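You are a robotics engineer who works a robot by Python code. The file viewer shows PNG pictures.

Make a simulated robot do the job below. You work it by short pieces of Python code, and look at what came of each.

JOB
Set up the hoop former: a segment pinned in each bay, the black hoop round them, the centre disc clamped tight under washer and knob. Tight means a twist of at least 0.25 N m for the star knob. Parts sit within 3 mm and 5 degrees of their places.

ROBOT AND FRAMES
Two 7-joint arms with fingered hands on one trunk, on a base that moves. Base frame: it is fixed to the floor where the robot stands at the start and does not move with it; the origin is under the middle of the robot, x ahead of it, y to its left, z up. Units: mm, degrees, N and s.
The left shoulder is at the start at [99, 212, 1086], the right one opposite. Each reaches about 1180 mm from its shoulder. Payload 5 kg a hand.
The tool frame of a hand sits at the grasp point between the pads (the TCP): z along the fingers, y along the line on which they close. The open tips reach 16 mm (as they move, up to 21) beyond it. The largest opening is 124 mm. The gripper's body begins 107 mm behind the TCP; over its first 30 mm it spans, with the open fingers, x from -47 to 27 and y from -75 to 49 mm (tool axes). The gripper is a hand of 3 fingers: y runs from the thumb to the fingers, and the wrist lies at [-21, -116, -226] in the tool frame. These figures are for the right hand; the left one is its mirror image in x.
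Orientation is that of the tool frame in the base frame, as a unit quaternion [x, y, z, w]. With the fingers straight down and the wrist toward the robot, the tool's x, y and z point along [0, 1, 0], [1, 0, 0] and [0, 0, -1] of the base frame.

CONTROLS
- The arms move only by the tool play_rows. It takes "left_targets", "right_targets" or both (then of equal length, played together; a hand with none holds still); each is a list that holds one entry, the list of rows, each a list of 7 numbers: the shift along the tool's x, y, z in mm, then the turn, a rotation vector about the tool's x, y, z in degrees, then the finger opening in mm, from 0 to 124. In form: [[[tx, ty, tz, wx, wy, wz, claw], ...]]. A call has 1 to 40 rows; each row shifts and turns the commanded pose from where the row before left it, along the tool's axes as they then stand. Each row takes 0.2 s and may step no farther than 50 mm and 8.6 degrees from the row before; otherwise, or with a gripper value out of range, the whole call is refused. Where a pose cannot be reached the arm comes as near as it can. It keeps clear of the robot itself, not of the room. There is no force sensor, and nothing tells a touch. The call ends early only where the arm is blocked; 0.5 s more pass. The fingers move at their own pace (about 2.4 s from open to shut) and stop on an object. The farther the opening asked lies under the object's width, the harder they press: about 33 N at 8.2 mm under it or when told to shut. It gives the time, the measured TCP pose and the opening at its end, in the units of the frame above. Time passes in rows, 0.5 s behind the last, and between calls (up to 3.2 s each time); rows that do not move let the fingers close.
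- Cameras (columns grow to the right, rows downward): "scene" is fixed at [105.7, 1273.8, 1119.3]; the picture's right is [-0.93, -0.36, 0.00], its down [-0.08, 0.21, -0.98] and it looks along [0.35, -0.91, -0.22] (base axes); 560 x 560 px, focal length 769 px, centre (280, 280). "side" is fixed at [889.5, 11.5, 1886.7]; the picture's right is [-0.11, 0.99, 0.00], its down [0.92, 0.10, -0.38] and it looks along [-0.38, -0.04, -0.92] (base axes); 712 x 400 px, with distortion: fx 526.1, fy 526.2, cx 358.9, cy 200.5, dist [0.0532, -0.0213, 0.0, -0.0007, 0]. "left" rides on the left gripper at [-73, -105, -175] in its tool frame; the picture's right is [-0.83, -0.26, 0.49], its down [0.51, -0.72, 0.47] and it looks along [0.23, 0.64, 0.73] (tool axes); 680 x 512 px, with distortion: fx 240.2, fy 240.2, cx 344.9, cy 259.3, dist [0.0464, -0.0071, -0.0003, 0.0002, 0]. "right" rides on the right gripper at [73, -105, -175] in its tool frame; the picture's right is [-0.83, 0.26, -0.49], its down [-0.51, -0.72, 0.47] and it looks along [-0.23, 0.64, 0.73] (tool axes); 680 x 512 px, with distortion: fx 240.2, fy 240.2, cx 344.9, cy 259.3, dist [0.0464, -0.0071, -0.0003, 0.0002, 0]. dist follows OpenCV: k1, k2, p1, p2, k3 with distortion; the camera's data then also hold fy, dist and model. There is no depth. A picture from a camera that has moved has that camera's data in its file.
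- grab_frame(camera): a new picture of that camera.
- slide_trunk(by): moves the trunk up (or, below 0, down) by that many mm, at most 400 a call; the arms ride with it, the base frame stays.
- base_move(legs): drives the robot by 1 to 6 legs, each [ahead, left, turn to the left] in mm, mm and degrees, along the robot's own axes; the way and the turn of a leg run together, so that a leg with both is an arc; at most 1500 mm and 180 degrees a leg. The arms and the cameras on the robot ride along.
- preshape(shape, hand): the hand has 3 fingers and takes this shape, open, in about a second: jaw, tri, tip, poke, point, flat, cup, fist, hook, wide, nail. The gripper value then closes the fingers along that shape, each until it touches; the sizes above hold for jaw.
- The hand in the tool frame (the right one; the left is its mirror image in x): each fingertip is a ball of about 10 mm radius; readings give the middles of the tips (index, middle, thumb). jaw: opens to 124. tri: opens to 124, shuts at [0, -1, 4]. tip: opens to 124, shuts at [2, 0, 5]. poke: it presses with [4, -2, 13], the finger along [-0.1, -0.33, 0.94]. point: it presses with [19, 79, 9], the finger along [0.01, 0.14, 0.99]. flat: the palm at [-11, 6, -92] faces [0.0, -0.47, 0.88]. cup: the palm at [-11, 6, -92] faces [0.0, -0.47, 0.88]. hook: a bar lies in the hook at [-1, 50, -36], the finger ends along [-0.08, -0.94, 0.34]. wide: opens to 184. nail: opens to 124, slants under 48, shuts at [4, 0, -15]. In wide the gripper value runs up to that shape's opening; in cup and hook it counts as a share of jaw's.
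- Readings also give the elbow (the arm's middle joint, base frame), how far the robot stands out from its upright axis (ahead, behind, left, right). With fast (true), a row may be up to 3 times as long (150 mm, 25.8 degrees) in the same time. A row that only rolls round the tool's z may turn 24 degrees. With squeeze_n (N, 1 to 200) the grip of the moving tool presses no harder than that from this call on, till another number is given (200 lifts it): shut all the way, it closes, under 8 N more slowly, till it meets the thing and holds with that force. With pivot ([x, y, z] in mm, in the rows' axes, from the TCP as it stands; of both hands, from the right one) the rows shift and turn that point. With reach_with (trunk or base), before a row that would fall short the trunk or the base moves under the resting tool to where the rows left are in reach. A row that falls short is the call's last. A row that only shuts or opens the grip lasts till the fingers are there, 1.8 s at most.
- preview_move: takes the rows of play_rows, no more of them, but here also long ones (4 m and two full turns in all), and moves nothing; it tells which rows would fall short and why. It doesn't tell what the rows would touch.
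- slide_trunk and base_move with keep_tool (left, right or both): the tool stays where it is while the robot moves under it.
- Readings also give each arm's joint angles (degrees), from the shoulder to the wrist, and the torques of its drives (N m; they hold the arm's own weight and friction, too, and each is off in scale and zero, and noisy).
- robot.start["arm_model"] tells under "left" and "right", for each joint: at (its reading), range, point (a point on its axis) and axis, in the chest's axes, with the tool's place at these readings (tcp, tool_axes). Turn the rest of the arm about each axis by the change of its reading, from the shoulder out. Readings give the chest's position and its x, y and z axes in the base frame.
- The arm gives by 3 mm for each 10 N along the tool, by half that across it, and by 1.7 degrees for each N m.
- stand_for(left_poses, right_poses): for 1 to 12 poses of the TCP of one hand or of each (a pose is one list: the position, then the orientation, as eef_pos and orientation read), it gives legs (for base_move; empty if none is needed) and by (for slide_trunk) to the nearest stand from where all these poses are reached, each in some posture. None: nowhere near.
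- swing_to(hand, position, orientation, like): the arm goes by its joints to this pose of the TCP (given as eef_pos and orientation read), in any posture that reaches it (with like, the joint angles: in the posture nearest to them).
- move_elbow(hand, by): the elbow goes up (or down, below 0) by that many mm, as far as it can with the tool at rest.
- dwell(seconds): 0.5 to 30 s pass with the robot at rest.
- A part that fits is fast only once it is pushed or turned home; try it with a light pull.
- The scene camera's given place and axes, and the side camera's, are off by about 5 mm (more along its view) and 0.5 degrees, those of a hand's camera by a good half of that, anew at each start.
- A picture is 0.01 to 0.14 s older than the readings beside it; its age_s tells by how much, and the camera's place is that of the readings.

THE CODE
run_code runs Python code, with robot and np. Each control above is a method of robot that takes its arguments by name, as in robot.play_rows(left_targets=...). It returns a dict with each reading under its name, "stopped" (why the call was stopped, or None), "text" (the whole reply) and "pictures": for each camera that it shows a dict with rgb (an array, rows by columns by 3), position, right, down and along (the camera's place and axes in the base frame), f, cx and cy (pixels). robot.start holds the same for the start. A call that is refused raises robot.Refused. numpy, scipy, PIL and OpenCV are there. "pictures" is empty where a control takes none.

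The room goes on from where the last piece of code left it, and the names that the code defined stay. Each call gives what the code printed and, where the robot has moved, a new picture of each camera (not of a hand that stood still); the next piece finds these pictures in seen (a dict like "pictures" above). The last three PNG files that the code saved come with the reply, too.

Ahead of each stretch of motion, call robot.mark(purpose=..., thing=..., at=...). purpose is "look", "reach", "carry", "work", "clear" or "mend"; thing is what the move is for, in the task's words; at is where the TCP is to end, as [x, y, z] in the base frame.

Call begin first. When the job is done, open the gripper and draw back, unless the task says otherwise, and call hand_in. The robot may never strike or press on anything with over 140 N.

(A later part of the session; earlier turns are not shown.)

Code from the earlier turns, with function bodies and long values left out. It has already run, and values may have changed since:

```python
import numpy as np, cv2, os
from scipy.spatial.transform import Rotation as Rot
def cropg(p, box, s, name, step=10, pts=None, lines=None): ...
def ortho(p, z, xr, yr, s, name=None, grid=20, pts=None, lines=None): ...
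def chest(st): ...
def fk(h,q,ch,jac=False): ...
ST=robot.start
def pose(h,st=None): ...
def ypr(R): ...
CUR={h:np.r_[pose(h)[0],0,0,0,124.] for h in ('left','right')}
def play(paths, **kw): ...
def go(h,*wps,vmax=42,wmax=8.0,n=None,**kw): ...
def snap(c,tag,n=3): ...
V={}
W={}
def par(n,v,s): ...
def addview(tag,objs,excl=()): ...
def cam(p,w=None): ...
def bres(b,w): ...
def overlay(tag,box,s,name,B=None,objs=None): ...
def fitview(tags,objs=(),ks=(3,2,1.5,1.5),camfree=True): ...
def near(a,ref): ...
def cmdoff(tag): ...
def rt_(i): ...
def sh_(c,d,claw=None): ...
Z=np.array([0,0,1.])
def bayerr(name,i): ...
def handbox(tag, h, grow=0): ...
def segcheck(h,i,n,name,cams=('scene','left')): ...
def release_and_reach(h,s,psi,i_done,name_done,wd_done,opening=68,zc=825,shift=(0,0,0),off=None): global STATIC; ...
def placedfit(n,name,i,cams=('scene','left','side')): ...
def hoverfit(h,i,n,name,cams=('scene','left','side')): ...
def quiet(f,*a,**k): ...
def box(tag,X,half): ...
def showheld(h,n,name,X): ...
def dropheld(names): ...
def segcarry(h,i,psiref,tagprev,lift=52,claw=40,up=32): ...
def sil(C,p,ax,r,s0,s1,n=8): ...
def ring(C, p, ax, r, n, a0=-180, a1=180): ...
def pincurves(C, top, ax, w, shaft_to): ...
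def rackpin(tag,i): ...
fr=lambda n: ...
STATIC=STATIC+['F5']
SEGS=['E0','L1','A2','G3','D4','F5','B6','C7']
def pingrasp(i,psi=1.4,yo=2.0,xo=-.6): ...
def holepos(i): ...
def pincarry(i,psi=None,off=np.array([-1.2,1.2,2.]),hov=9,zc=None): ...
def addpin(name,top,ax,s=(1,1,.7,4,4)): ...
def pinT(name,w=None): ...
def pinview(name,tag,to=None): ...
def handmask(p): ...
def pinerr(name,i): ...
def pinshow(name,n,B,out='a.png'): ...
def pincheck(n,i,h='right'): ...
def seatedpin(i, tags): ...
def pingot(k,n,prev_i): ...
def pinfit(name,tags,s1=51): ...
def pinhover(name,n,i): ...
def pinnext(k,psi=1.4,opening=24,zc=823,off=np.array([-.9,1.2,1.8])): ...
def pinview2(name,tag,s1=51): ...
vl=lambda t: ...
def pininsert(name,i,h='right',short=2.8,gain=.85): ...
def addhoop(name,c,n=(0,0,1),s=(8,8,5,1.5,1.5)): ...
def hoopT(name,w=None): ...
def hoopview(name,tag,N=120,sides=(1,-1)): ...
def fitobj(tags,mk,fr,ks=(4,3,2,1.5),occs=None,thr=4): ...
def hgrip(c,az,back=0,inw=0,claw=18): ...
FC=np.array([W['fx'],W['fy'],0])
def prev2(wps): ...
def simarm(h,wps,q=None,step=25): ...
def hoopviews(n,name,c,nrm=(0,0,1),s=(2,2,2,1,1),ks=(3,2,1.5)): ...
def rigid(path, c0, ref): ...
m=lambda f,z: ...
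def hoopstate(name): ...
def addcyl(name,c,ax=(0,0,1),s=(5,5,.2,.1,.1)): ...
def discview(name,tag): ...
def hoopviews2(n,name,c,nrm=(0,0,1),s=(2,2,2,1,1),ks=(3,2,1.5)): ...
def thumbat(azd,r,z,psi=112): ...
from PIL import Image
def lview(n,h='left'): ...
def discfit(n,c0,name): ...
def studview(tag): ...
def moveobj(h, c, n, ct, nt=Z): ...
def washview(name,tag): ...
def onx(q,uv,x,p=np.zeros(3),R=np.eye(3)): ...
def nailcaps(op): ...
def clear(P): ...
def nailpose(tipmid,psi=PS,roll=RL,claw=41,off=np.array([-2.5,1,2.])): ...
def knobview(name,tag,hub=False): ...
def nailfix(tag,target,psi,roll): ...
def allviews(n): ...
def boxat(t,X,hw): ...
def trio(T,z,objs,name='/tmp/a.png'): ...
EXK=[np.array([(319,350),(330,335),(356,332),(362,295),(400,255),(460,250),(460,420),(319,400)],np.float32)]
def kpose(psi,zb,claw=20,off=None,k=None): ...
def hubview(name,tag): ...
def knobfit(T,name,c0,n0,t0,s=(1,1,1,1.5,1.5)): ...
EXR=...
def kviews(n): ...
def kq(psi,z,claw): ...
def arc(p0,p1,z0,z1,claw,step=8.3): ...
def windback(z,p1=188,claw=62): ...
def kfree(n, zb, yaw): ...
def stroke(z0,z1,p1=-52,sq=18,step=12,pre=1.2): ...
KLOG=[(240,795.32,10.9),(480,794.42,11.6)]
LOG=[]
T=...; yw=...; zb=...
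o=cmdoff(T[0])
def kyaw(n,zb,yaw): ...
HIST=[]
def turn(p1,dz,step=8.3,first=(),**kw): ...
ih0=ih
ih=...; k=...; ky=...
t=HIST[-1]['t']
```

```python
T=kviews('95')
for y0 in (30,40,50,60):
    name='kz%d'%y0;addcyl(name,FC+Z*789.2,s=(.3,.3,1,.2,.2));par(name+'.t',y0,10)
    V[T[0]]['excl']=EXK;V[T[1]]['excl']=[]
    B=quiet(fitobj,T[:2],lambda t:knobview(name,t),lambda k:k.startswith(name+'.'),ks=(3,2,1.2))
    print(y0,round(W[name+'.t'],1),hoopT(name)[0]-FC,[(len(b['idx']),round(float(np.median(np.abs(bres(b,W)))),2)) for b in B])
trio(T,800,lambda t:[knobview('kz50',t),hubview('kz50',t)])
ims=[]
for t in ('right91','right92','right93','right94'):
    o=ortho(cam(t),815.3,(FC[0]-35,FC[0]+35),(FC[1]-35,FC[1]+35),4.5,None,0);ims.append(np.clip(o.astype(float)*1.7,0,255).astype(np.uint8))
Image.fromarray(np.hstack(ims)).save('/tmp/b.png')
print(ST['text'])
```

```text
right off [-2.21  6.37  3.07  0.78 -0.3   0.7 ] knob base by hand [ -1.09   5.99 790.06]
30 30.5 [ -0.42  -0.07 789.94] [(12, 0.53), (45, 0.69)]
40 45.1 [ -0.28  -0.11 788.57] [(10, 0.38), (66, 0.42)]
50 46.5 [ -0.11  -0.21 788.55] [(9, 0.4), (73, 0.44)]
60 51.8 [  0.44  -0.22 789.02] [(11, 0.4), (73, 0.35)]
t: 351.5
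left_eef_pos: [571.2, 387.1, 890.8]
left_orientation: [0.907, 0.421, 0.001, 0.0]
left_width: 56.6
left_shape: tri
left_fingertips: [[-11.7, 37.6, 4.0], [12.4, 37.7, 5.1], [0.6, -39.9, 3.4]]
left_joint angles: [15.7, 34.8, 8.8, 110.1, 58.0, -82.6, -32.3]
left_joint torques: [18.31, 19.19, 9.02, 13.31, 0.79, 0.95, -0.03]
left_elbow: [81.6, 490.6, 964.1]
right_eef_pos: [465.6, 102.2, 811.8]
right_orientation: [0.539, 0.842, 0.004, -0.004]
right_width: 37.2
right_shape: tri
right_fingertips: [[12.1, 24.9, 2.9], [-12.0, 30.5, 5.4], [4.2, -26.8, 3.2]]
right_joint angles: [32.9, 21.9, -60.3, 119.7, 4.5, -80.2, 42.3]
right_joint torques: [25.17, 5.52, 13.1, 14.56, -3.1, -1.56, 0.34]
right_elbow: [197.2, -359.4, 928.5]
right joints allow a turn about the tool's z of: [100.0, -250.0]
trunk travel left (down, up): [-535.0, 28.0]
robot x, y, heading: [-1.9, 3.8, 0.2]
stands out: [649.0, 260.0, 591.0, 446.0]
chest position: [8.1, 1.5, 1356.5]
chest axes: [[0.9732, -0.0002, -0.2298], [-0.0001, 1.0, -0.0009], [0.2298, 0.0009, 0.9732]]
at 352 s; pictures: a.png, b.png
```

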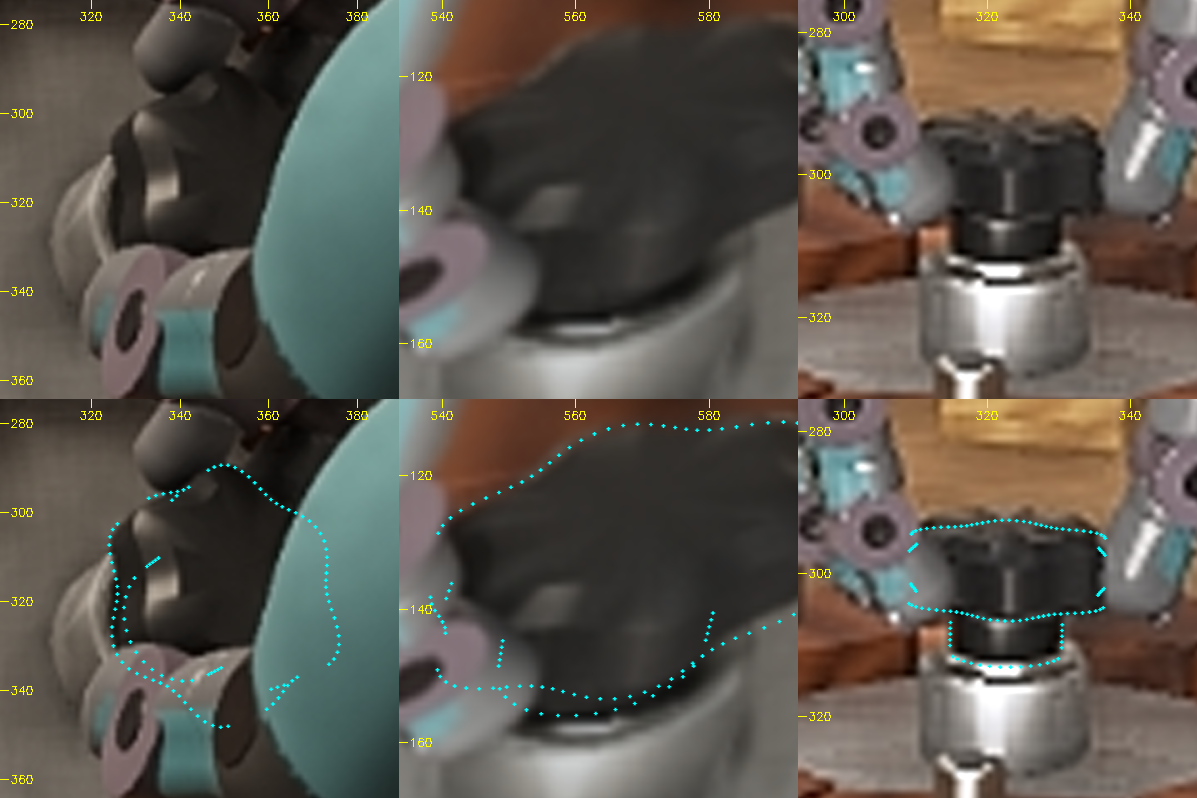

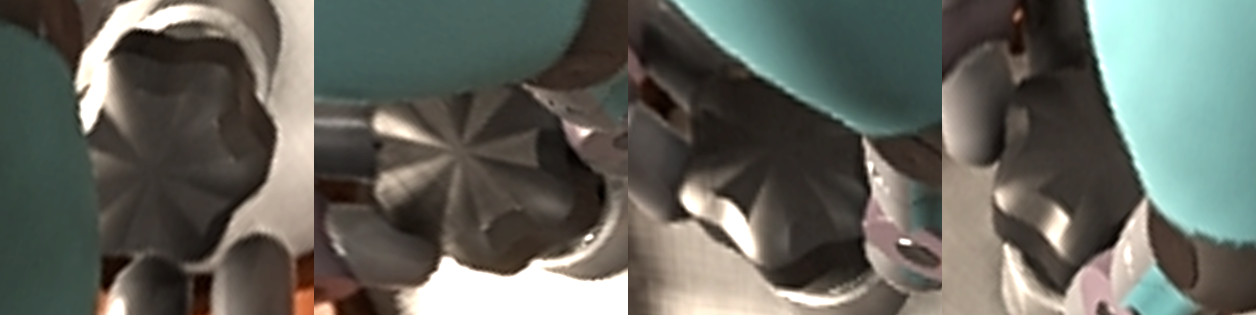

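```python
c0=CUR['right'].copy();print(c0)
robot.mark(purpose='work',thing='star knob',at=[float(x) for x in c0[:3]])
r=play({'right':np.array([sh_(c0,0,46),sh_(c0,0,52),sh_(c0,0,52)])},squeeze_n=200)
print(ST['right_joint torques'],ST['chest position'])
zb,yw,T=kfree('96',789,47)
```

```text
[467.69  98.18 810.18  24.     0.     0.    20.  ]
right pos [466.9  99.7 811.4] ypr [23.92, 0.0, 0.0] w 50.7 q [ 33.  22. -60. 120.   4. -81.  42.] elb [ 196. -363.  926.] tips [[12.5, 34.8, 5.7], [-13.0, 35.0, 5.0], [0.8, -36.3, 3.7]]
   cmd [467.69  98.18 810.18  24.     0.     0.    52.  ] meas-cmd [-0.79  1.52  1.22]
[21.87, -1.91, 8.15, 17.66, -0.68, 0.55, 0.38] [7.3, -0.7, 1356.0]
right off [ 0.33  2.15  2.56 -0.01 -0.08  0.23] knob base by hand [  1.46   1.51 789.55]
[('right96', 21, 0.17), ('left96', 81, 0.45), ('scene96', 24, 0.17)]
knob [ -0.16  -0.16 789.3 ] [-0.03 -0.52] yaw 48.66936364672754
at 353 s; pictures: scene, right, side, a.png
```

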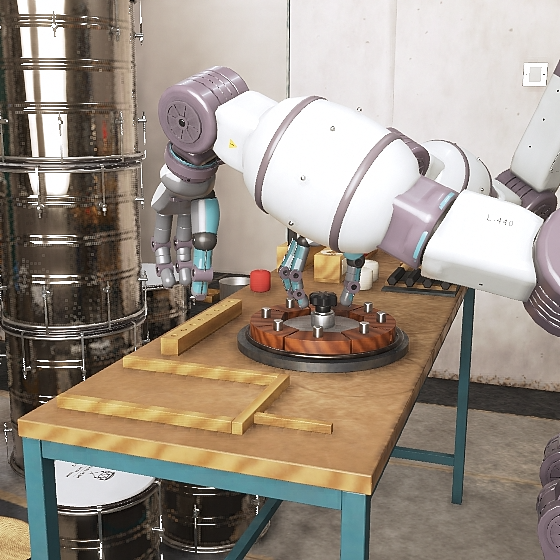

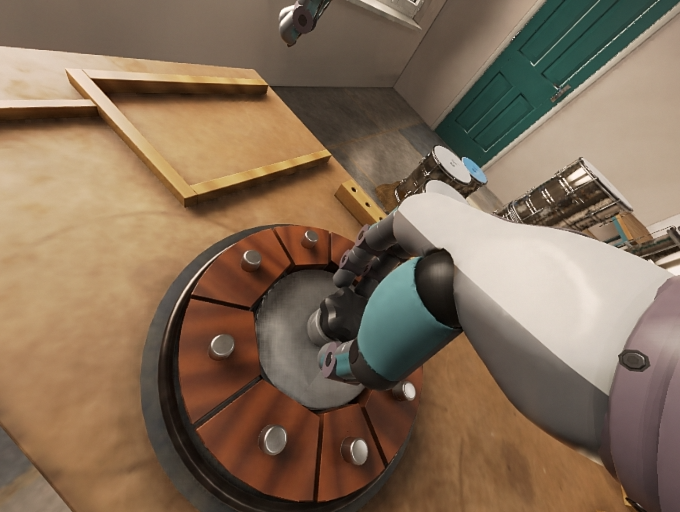

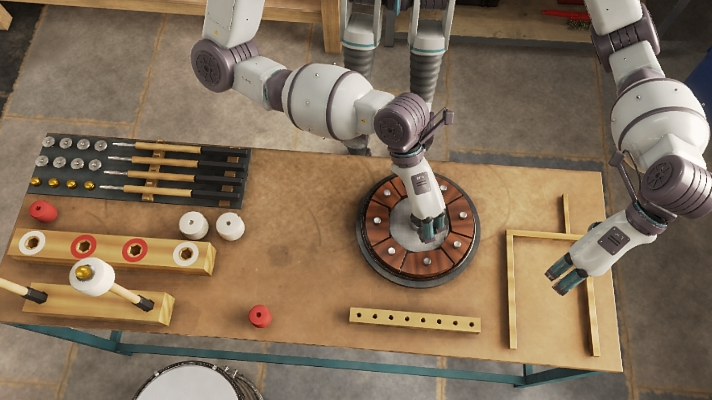

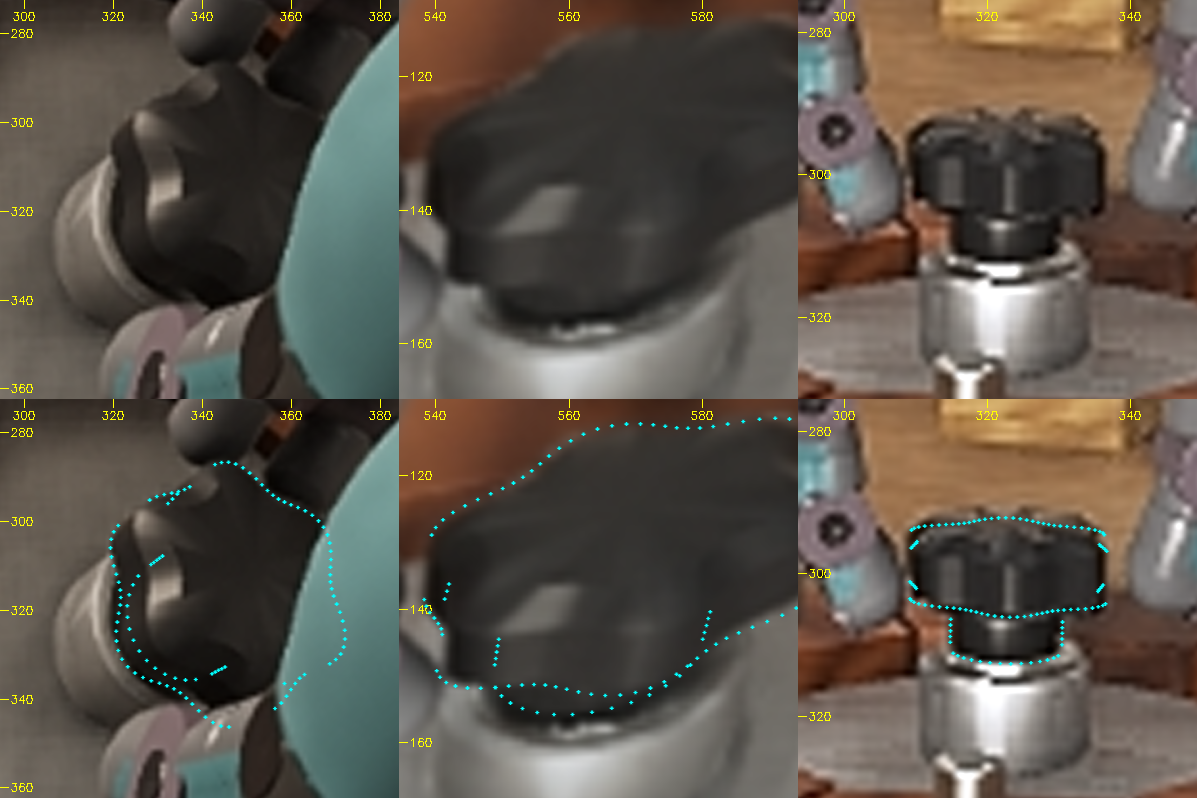

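```python
def jac(h,q,ch):
    p0,R0=fk(h,q,ch)[:2];J=np.zeros((6,7))
    for i in range(7):
        d=np.array(q,float);d[i]+=.01;p1,R1=fk(h,d,ch)[:2]
        J[:3,i]=(p1-p0)/1000/np.radians(.01);J[3:,i]=Rot.from_matrix(R1@R0.T).as_rotvec()/np.radians(.01)
    return J,p0,R0
def wrench(tq,tq0,q):
    J,p0,R0=jac('right',q,chest(ST));sg=np.array([.6,.6,.5,.4,.12,.12,.06])
    A=J.T/sg[:,None];w=np.linalg.lstsq(A,(np.array(tq)-np.array(tq0))/sg,rcond=None)[0];C=np.linalg.inv(A.T@A)
    r=(pose('right')[0]-FC)/1000;Mz=w[5]+r[0]*w[1]-r[1]*w[0]
    print('force of hand on knob',w[:3],'moment',w[3:],'about stud %.2f +- %.2f'%(Mz,np.sqrt(C[5,5])),'res',np.array(tq)-np.array(tq0)-J.T@w);return w
TQ0=np.mean([robot.grab_frame(camera='side').get('right_joint torques',ST['right_joint torques']) for i in range(1)],0)
wrench(HIST[-1]['tq'],TQ0,np.array(ST['right_joint angles']));
```

```text
force of hand on knob [ 5.15 -9.99  0.57] moment [-0.13  0.07 -0.6 ] about stud -0.57 +- 0.17 res [ 0.34  0.18 -0.25 -0.    0.01  0.    0.  ]
at 353 s; pictures: none, as the robot has not moved
```

```python
kA_=np.array([-.4,1.6,0]);OFFK=np.array([0,1.9,0])
z=CUR['right'][2]
r=turn(2,-.1,step=6,first=[kq(22,z,48),kq(22,z,15)],squeeze_n=40)
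def kstate(n,y0):
    T=kviews(n);name='kq'+n;addcyl(name,FC+Z*789.3,s=(.3,.3,.7,.2,.2));par(name+'.t',y0,10)
    V[T[0]]['excl']=EXK;V[T[1]]['excl']=[]
    B=quiet(fitobj,T[:2],lambda t:knobview(name,t),lambda k:k.startswith(name+'.'),ks=(4,3,2,1.2))
    e=near(ypr(pose('right')[1])[0],CUR['right'][3])
    print('cmd',CUR['right'][3],'lag %.2f'%(e-CUR['right'][3]),'knob yaw',round(W[name+'.t'],1),hoopT(name)[0]-FC,[(len(b['idx']),round(float(np.median(np.abs(bres(b,W)))),2)) for b in B]);print(ST['right_fingertips'],ST['right_width'],ST['right_joint torques'])
    HIST.append(dict(psi=CUR['right'][3],e=e,ky=W[name+'.t'],tq=np.array(ST['right_joint torques']),q=np.array(ST['right_joint angles']),T=T,name=name))
    trio(T,800,lambda t:[knobview(name,t)]);return W[name+'.t']
ky=kstate('97',40)
```

```text
right off [-0.31  4.79  2.07  1.37 -0.24  0.41] knob base by hand [  1.4    2.92 788.96]
cmd 2.0 lag 1.32 knob yaw 42.8 [ -0.35  -0.13 789.38] [(15, 0.6), (65, 0.41)]
[[14.5, 25.0, 3.9], [-11.9, 30.4, 4.5], [-7.5, -28.5, 3.9]] 32.2 [22.24, -1.07, 8.93, 16.32, -2.24, -1.55, 0.71]
at 356 s; pictures: scene, right, side, a.png
```

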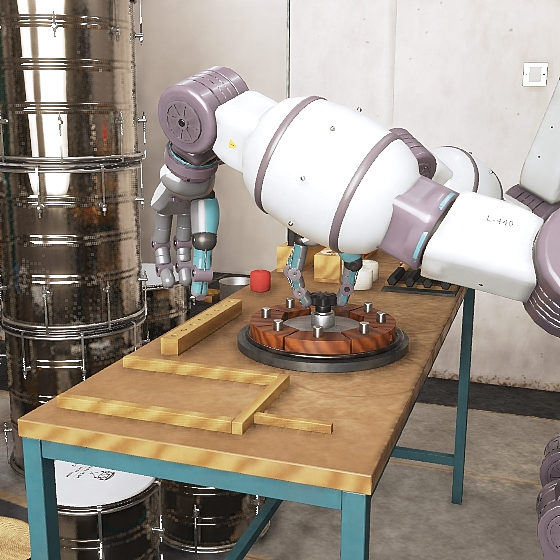

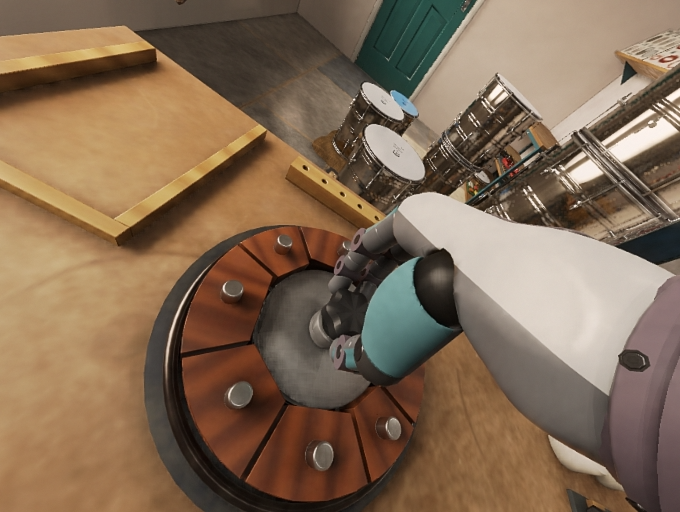

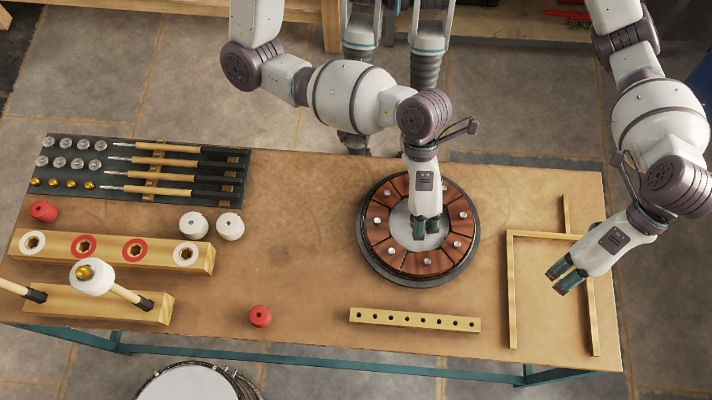

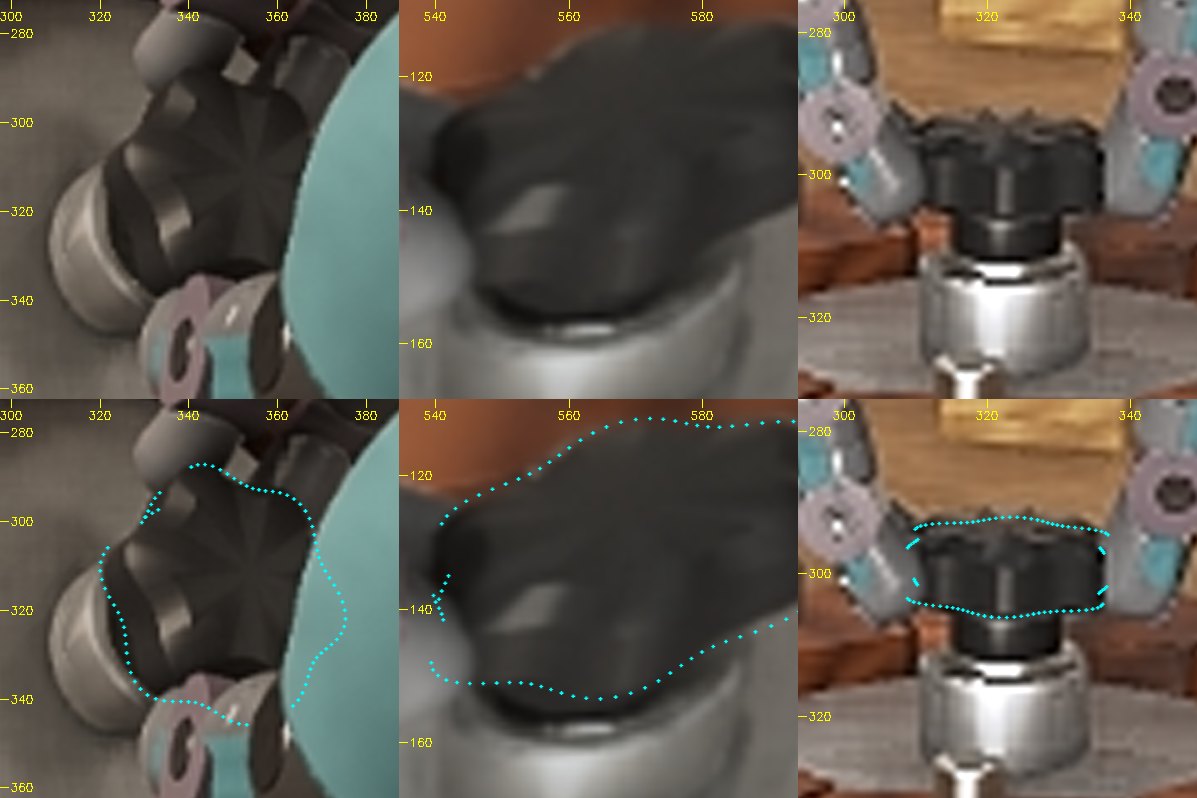

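```python
r=turn(-7,0,step=4)
ky=kstate('98',ky-2)
```

```text
right off [ 0.07  4.59  2.36  1.95 -0.07  0.53] knob base by hand [  1.7    2.54 789.24]
cmd -7.0 lag 1.89 knob yaw 35.6 [  0.17  -0.26 789.11] [(17, 0.56), (73, 0.48)]
[[14.1, 26.1, 5.4], [-12.3, 29.8, 5.3], [-4.2, -29.0, 2.9]] 31.8 [19.64, -3.36, 8.22, 15.61, -2.02, -1.76, 0.71]
at 358 s; pictures: scene, right, side, a.png
```

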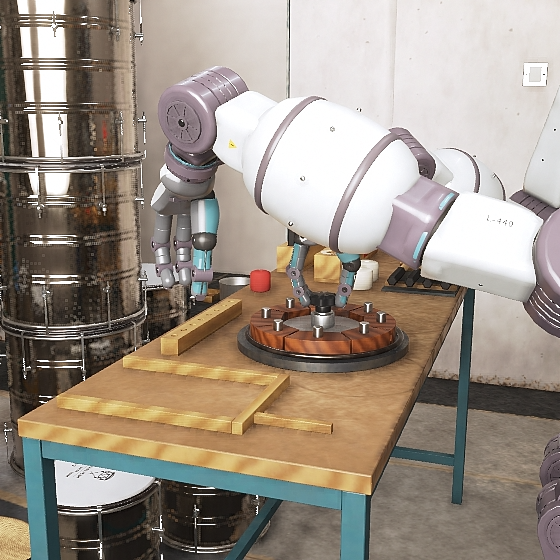

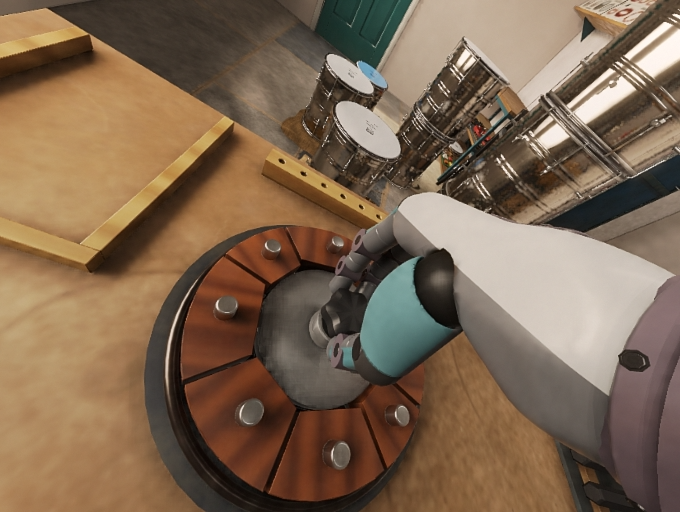

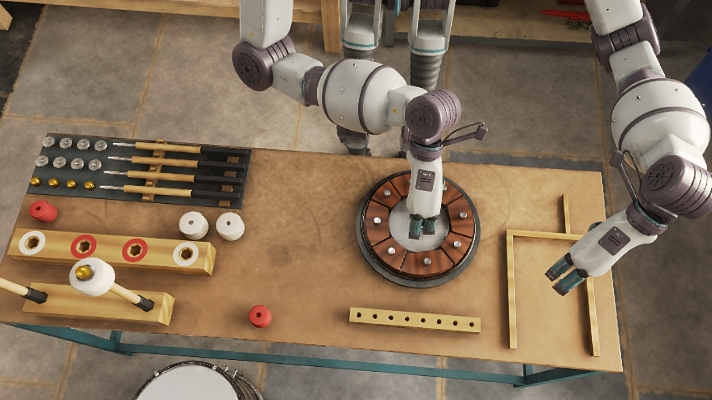

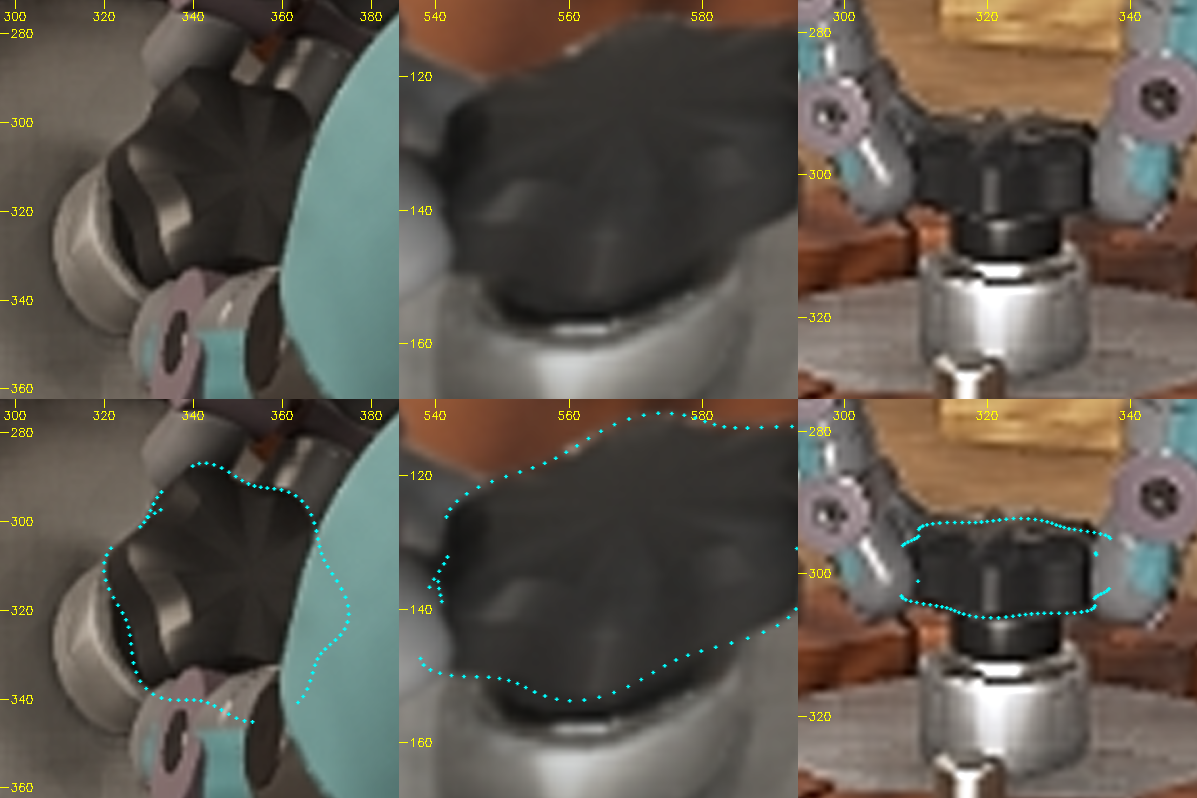

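```python
c0=CUR['right'].copy()
robot.mark(purpose='clear',thing='star knob',at=[float(c0[0]),float(c0[1]),float(c0[2]+60)])
r=play({'right':np.array([sh_(c0,0,62)])})
wrench(HIST[-1]['tq'],ST['right_joint torques'],np.array(ST['right_joint angles']))
zb,yw,T=kfree('99',789.2,35.6)
V[T[0]]['excl']=EXK+EXR;V[T[1]]['excl']=handbox(T[1],'right')
def hoopflat(tags,name):
    for tg in [tags]+[[t] for t in tags]:
        addhoop(name,FC+np.array([-.7,-2,750.6]),(0,0,1),(3,3,.05,.01,.01))
        for i in range(5): W[f'{name}.{i}']=0
        B=quiet(fitobj,tg,lambda t:hoopview(name,t,240),lambda k:k.startswith(name+'.'),ks=(2,1.5,1.2),occs=STATIC)
        d=hoopT(name)[0]-FC;print(tg,d,round(float(np.hypot(*d[:2])),2),[len(b['idx']) for b in B])
hoopflat(T,'hp9')
hoopflat(['left66','right75','right81','right85'],'hp10')
```

```text
right pos [468.6  99.3 813.3] ypr [-6.81, 0.1, 0.24] w 62.6 q [ 27.  12. -58. 117. -16. -98.  62.] elb [ 158. -281.  896.] tips [[12.5, 40.7, 4.6], [-13.3, 42.5, 4.5], [-0.3, -41.6, 2.4]]
   cmd [468.21  98.29 810.08  -7.     0.     0.    62.  ] meas-cmd [0.39 1.01 3.22]
force of hand on knob [ 0.03 -4.98 -0.47] moment [-0.37  0.34 -1.17] about stud -1.16 +- 0.19 res [ 0.12  0.07 -0.08 -0.    0.   -0.    0.  ]
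right off [-0.24  2.38  2.63  0.13  0.05  0.37] knob base by hand [  1.31   0.16 789.51]
[('right99', 31, 0.14), ('left99', 77, 0.35), ('scene99', 24, 0.12)]
knob [  0.03  -0.35 789.57] [ 0.1  -0.34] yaw 38.29018696906188
['right99', 'left99', 'scene99', 'side99'] [ -0.78  -2.12 750.6 ] 2.26 [106, 167, 253, 306]
['right99'] [ -0.65  -1.87 750.6 ] 1.98 [103]
['left99'] [ -0.81  -2.37 750.6 ] 2.51 [165]
['scene99'] [ -0.52  -2.04 750.6 ] 2.11 [254]
['side99'] [ -1.04  -2.43 750.59] 2.65 [304]
['left66', 'right75', 'right81', 'right85'] [ -1.28  -1.66 750.59] 2.1 [167, 125, 163, 118]
['left66'] [ -1.26  -1.27 750.58] 1.79 [175]
['right75'] [ -1.39  -1.63 750.6 ] 2.14 [134]
['right81'] [ -1.32  -1.06 750.62] 1.7 [162]
['right85'] [ -1.18  -2.28 750.62] 2.57 [134]
at 359 s; pictures: scene, right, side, a.png
```

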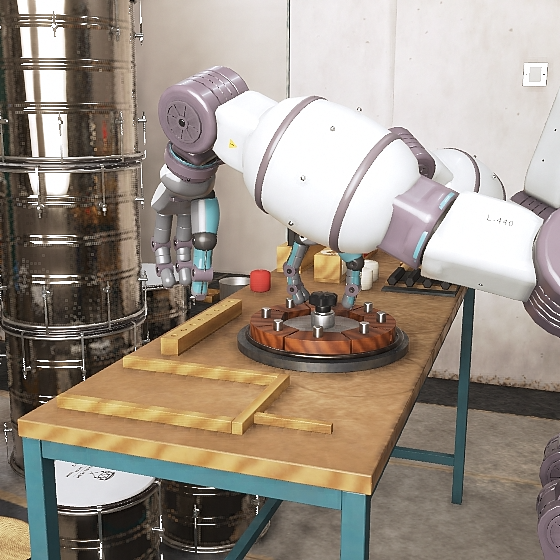

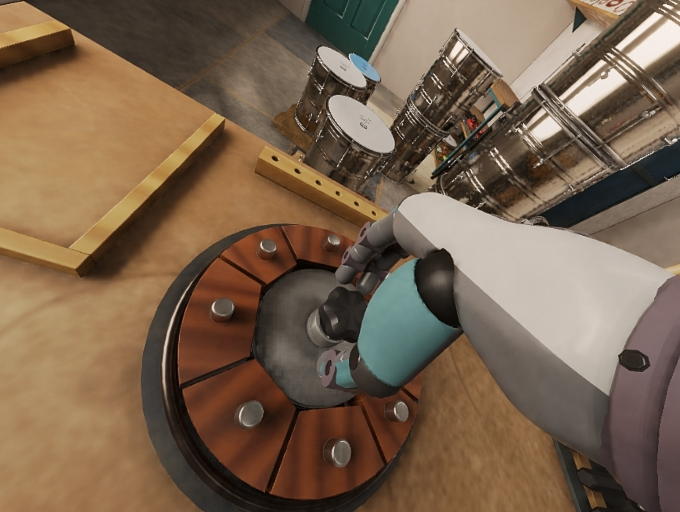

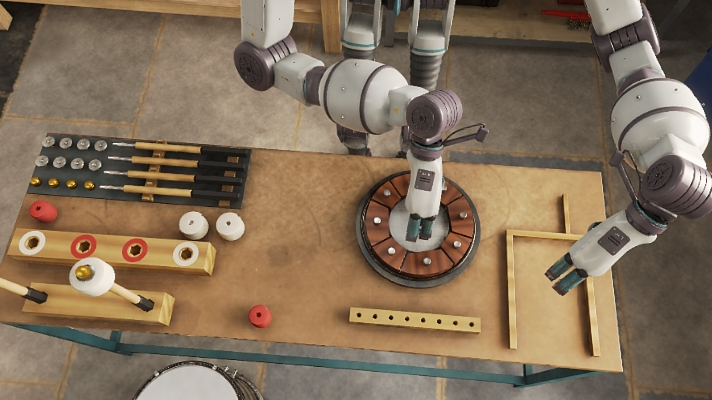

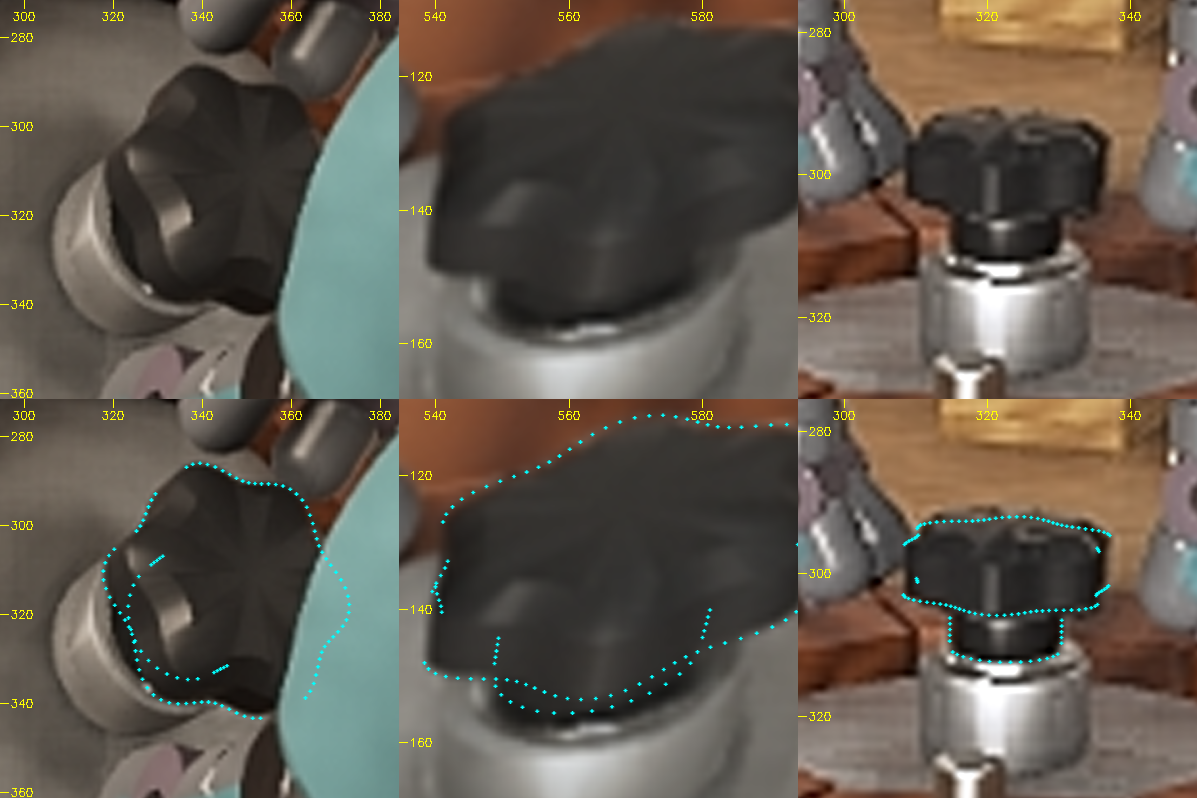

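```python
c0=CUR['right'].copy();end=np.array([455,-150,890,35,0,0,62.])
robot.mark(purpose='clear',thing='star knob',at=[float(x) for x in end[:3]])
r=go('right',sh_(c0,Z*35),[465,55,885,2,0,0,62],end,vmax=40)
T=allviews('100');V[T[0]]['excl']=EXK+EXR;V[T[1]]['excl']=[]
quiet(fitview,T,SEGS)
for s in SEGS: bayerr(s,int(s[1]))
for i in range(8): seatedpin(i,T)
addhoop('hpF',FC+np.array([-.8,-2,750.6]),(0,0,1),(2,2,2,1,1));B=fitobj(T,lambda t:hoopview('hpF',t,200),lambda k:k.startswith('hpF.'),ks=(2,1.5,1.2),occs=STATIC);hoopstate('hpF')
cropg(V[T[2]],(225,275,425,385),5,'/tmp/a.png',0);cropg(V[T[1]],(425,60,680,290),4,'/tmp/b.png',0);cropg(V[T[3]],(345,155,495,300),5.5,'/tmp/c.png',0);
```

```text
right pos [ 455.  -148.5  892.3] ypr [35.08, -0.21, -0.15] w 62.7 q [ 26.  55. -40. 135.  34. -65.  26.] elb [ 117. -594. 1071.] tips [[12.5, 40.7, 4.6], [-12.7, 41.0, 5.9], [-0.3, -41.6, 2.4]]
   cmd [ 455. -150.  890.   35.    0.    0.   62.] meas-cmd [-0.   1.5  2.3]
right off [-0.61  2.2   2.57  0.13 -0.17 -0.07]
E0 radial -1.03 tangential -0.52 yaw -0.08
L1 radial -0.76 tangential -0.30 yaw -0.49
A2 radial -0.51 tangential 0.48 yaw -0.56
G3 radial -0.79 tangential 0.56 yaw 0.21
D4 radial -0.86 tangential 0.37 yaw 0.42
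F5 radial -0.50 tangential 0.29 yaw 0.01
B6 radial -1.04 tangential 0.30 yaw -0.21
C7 radial -0.36 tangential -0.53 yaw -0.33
pin in bay 0 top over segment 15.79 (0.32) xy-plate hole [0.35 1.  ] [('right100', 23), ('scene100', 19), ('side100', 22)]
pin in bay 1 top over segment 15.74 (0.21) xy-plate hole [ 1.08 -0.58] [('right100', 23), ('left100', 9), ('scene100', 24), ('side100', 23)]
pin in bay 2 top over segment 15.71 (0.20) xy-plate hole [-0.02  0.4 ] [('right100', 23), ('left100', 19), ('scene100', 24), ('side100', 24)]
pin in bay 3 top over segment 15.72 (0.22) xy-plate hole [-0.28  0.08] [('right100', 23), ('left100', 20), ('scene100', 23), ('side100', 24)]
pin in bay 4 top over segment 15.72 (0.25) xy-plate hole [-0.87 -0.18] [('right100', 24), ('left100', 21), ('scene100', 20), ('side100', 24)]
pin in bay 5 top over segment 15.75 (0.24) xy-plate hole [-0.02  0.08] [('right100', 23), ('left100', 22), ('scene100', 20), ('side100', 24)]
pin in bay 6 top over segment 15.86 (0.25) xy-plate hole [0.24 1.61] [('right100', 24), ('left100', 19), ('scene100', 22), ('side100', 22)]
pin in bay 7 top over segment 15.76 (0.19) xy-plate hole [-0.38 -0.11] [('right100', 23), ('left100', 22), ('scene100', 24), ('side100', 23)]
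[('right100', 171, 0.43), ('left100', 131, 0.28), ('scene100', 196, 0.37), ('side100', 297, 0.29)]
hoop centre - former [ -1.09  -2.22 750.79] tilt [0.04 0.2 ]
z [750.69 750.47 750.34 750.33 750.44 750.65 750.89 751.1  751.23 751.24 751.13 750.92]
gap [ 1.14  0.16 -0.26 -0.01  0.84  2.06  3.32  4.27  4.68  4.43  3.6   2.4 ]
at 362 s; pictures: scene, right, side, a.png, b.png, c.png
```

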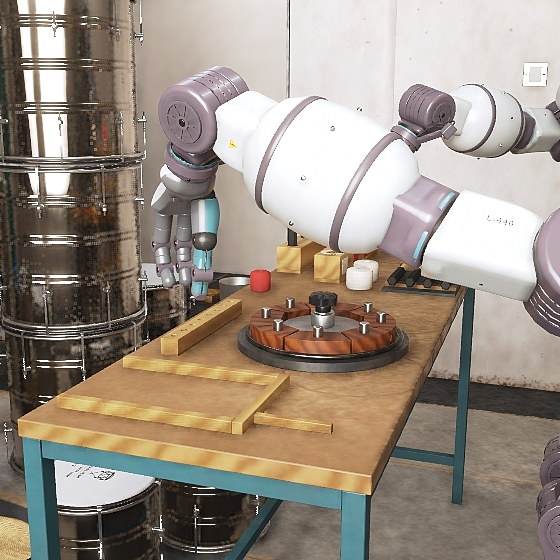

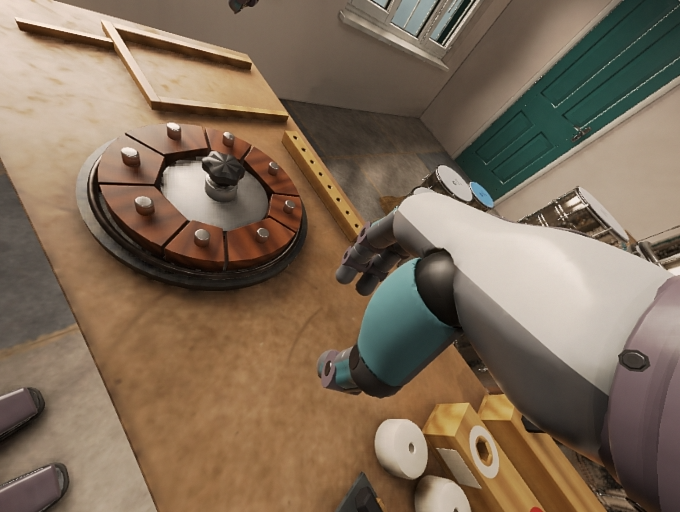

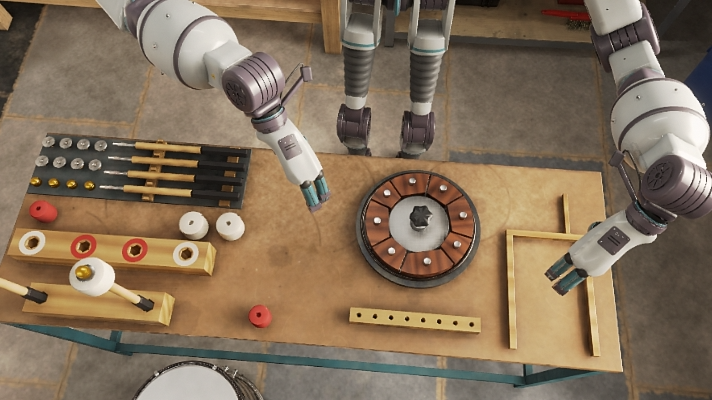

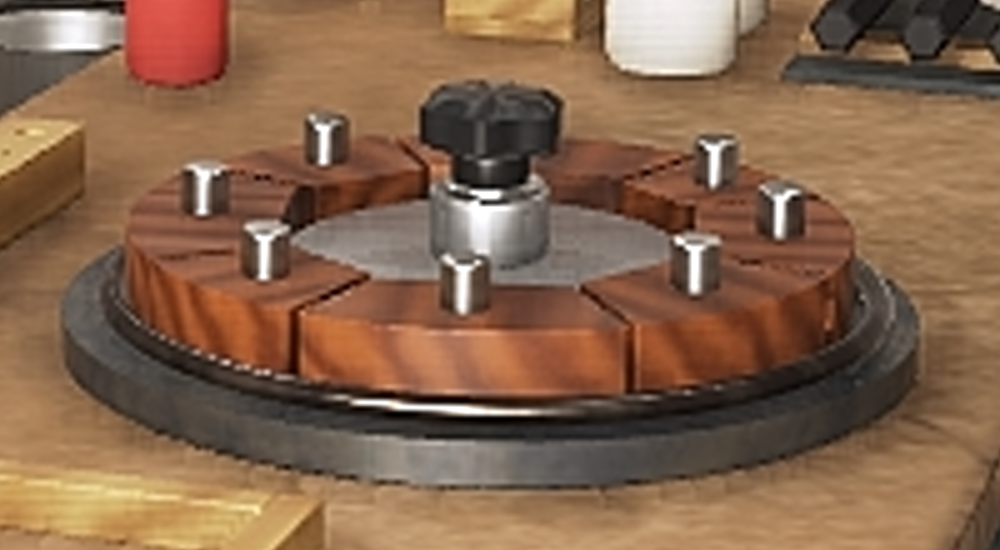

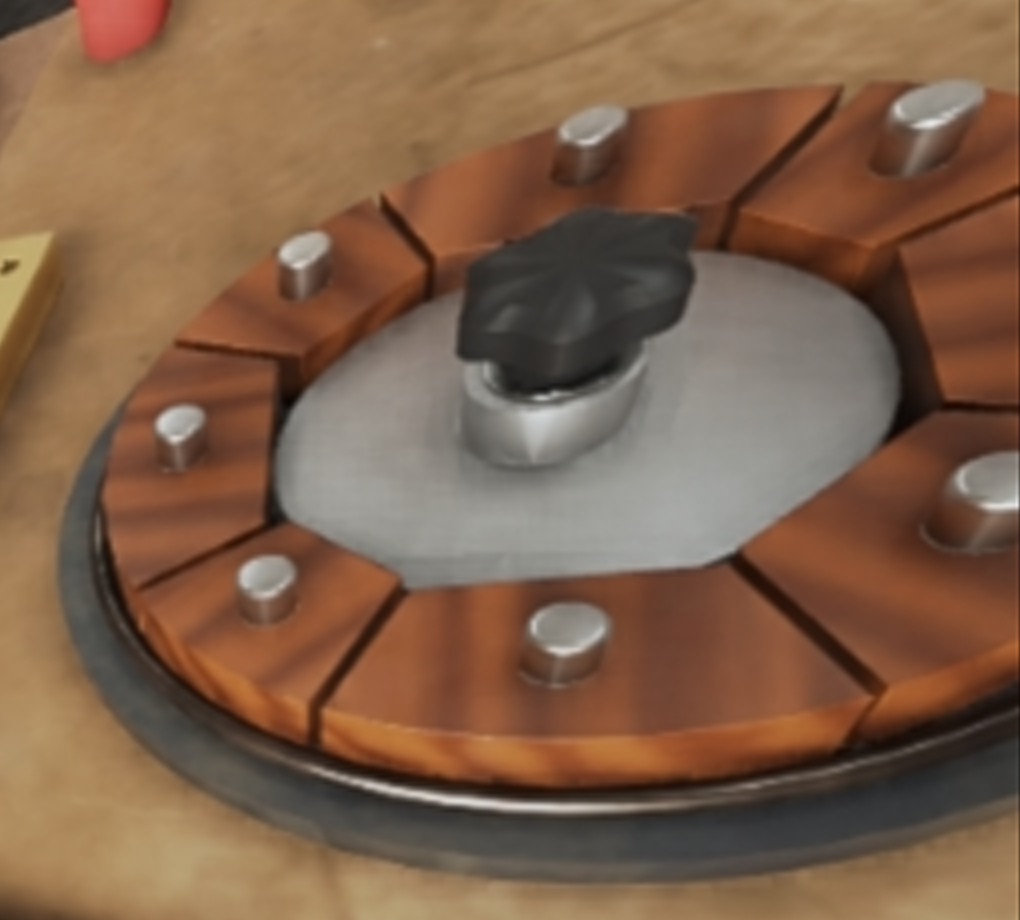

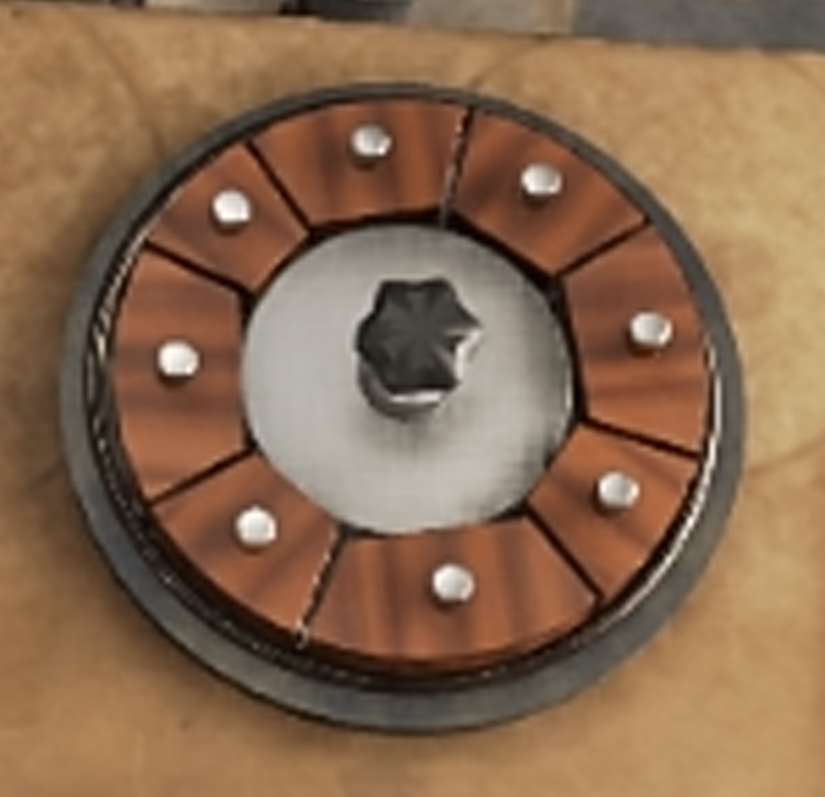

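Request:
hand_in()

```text
Handed in.
```

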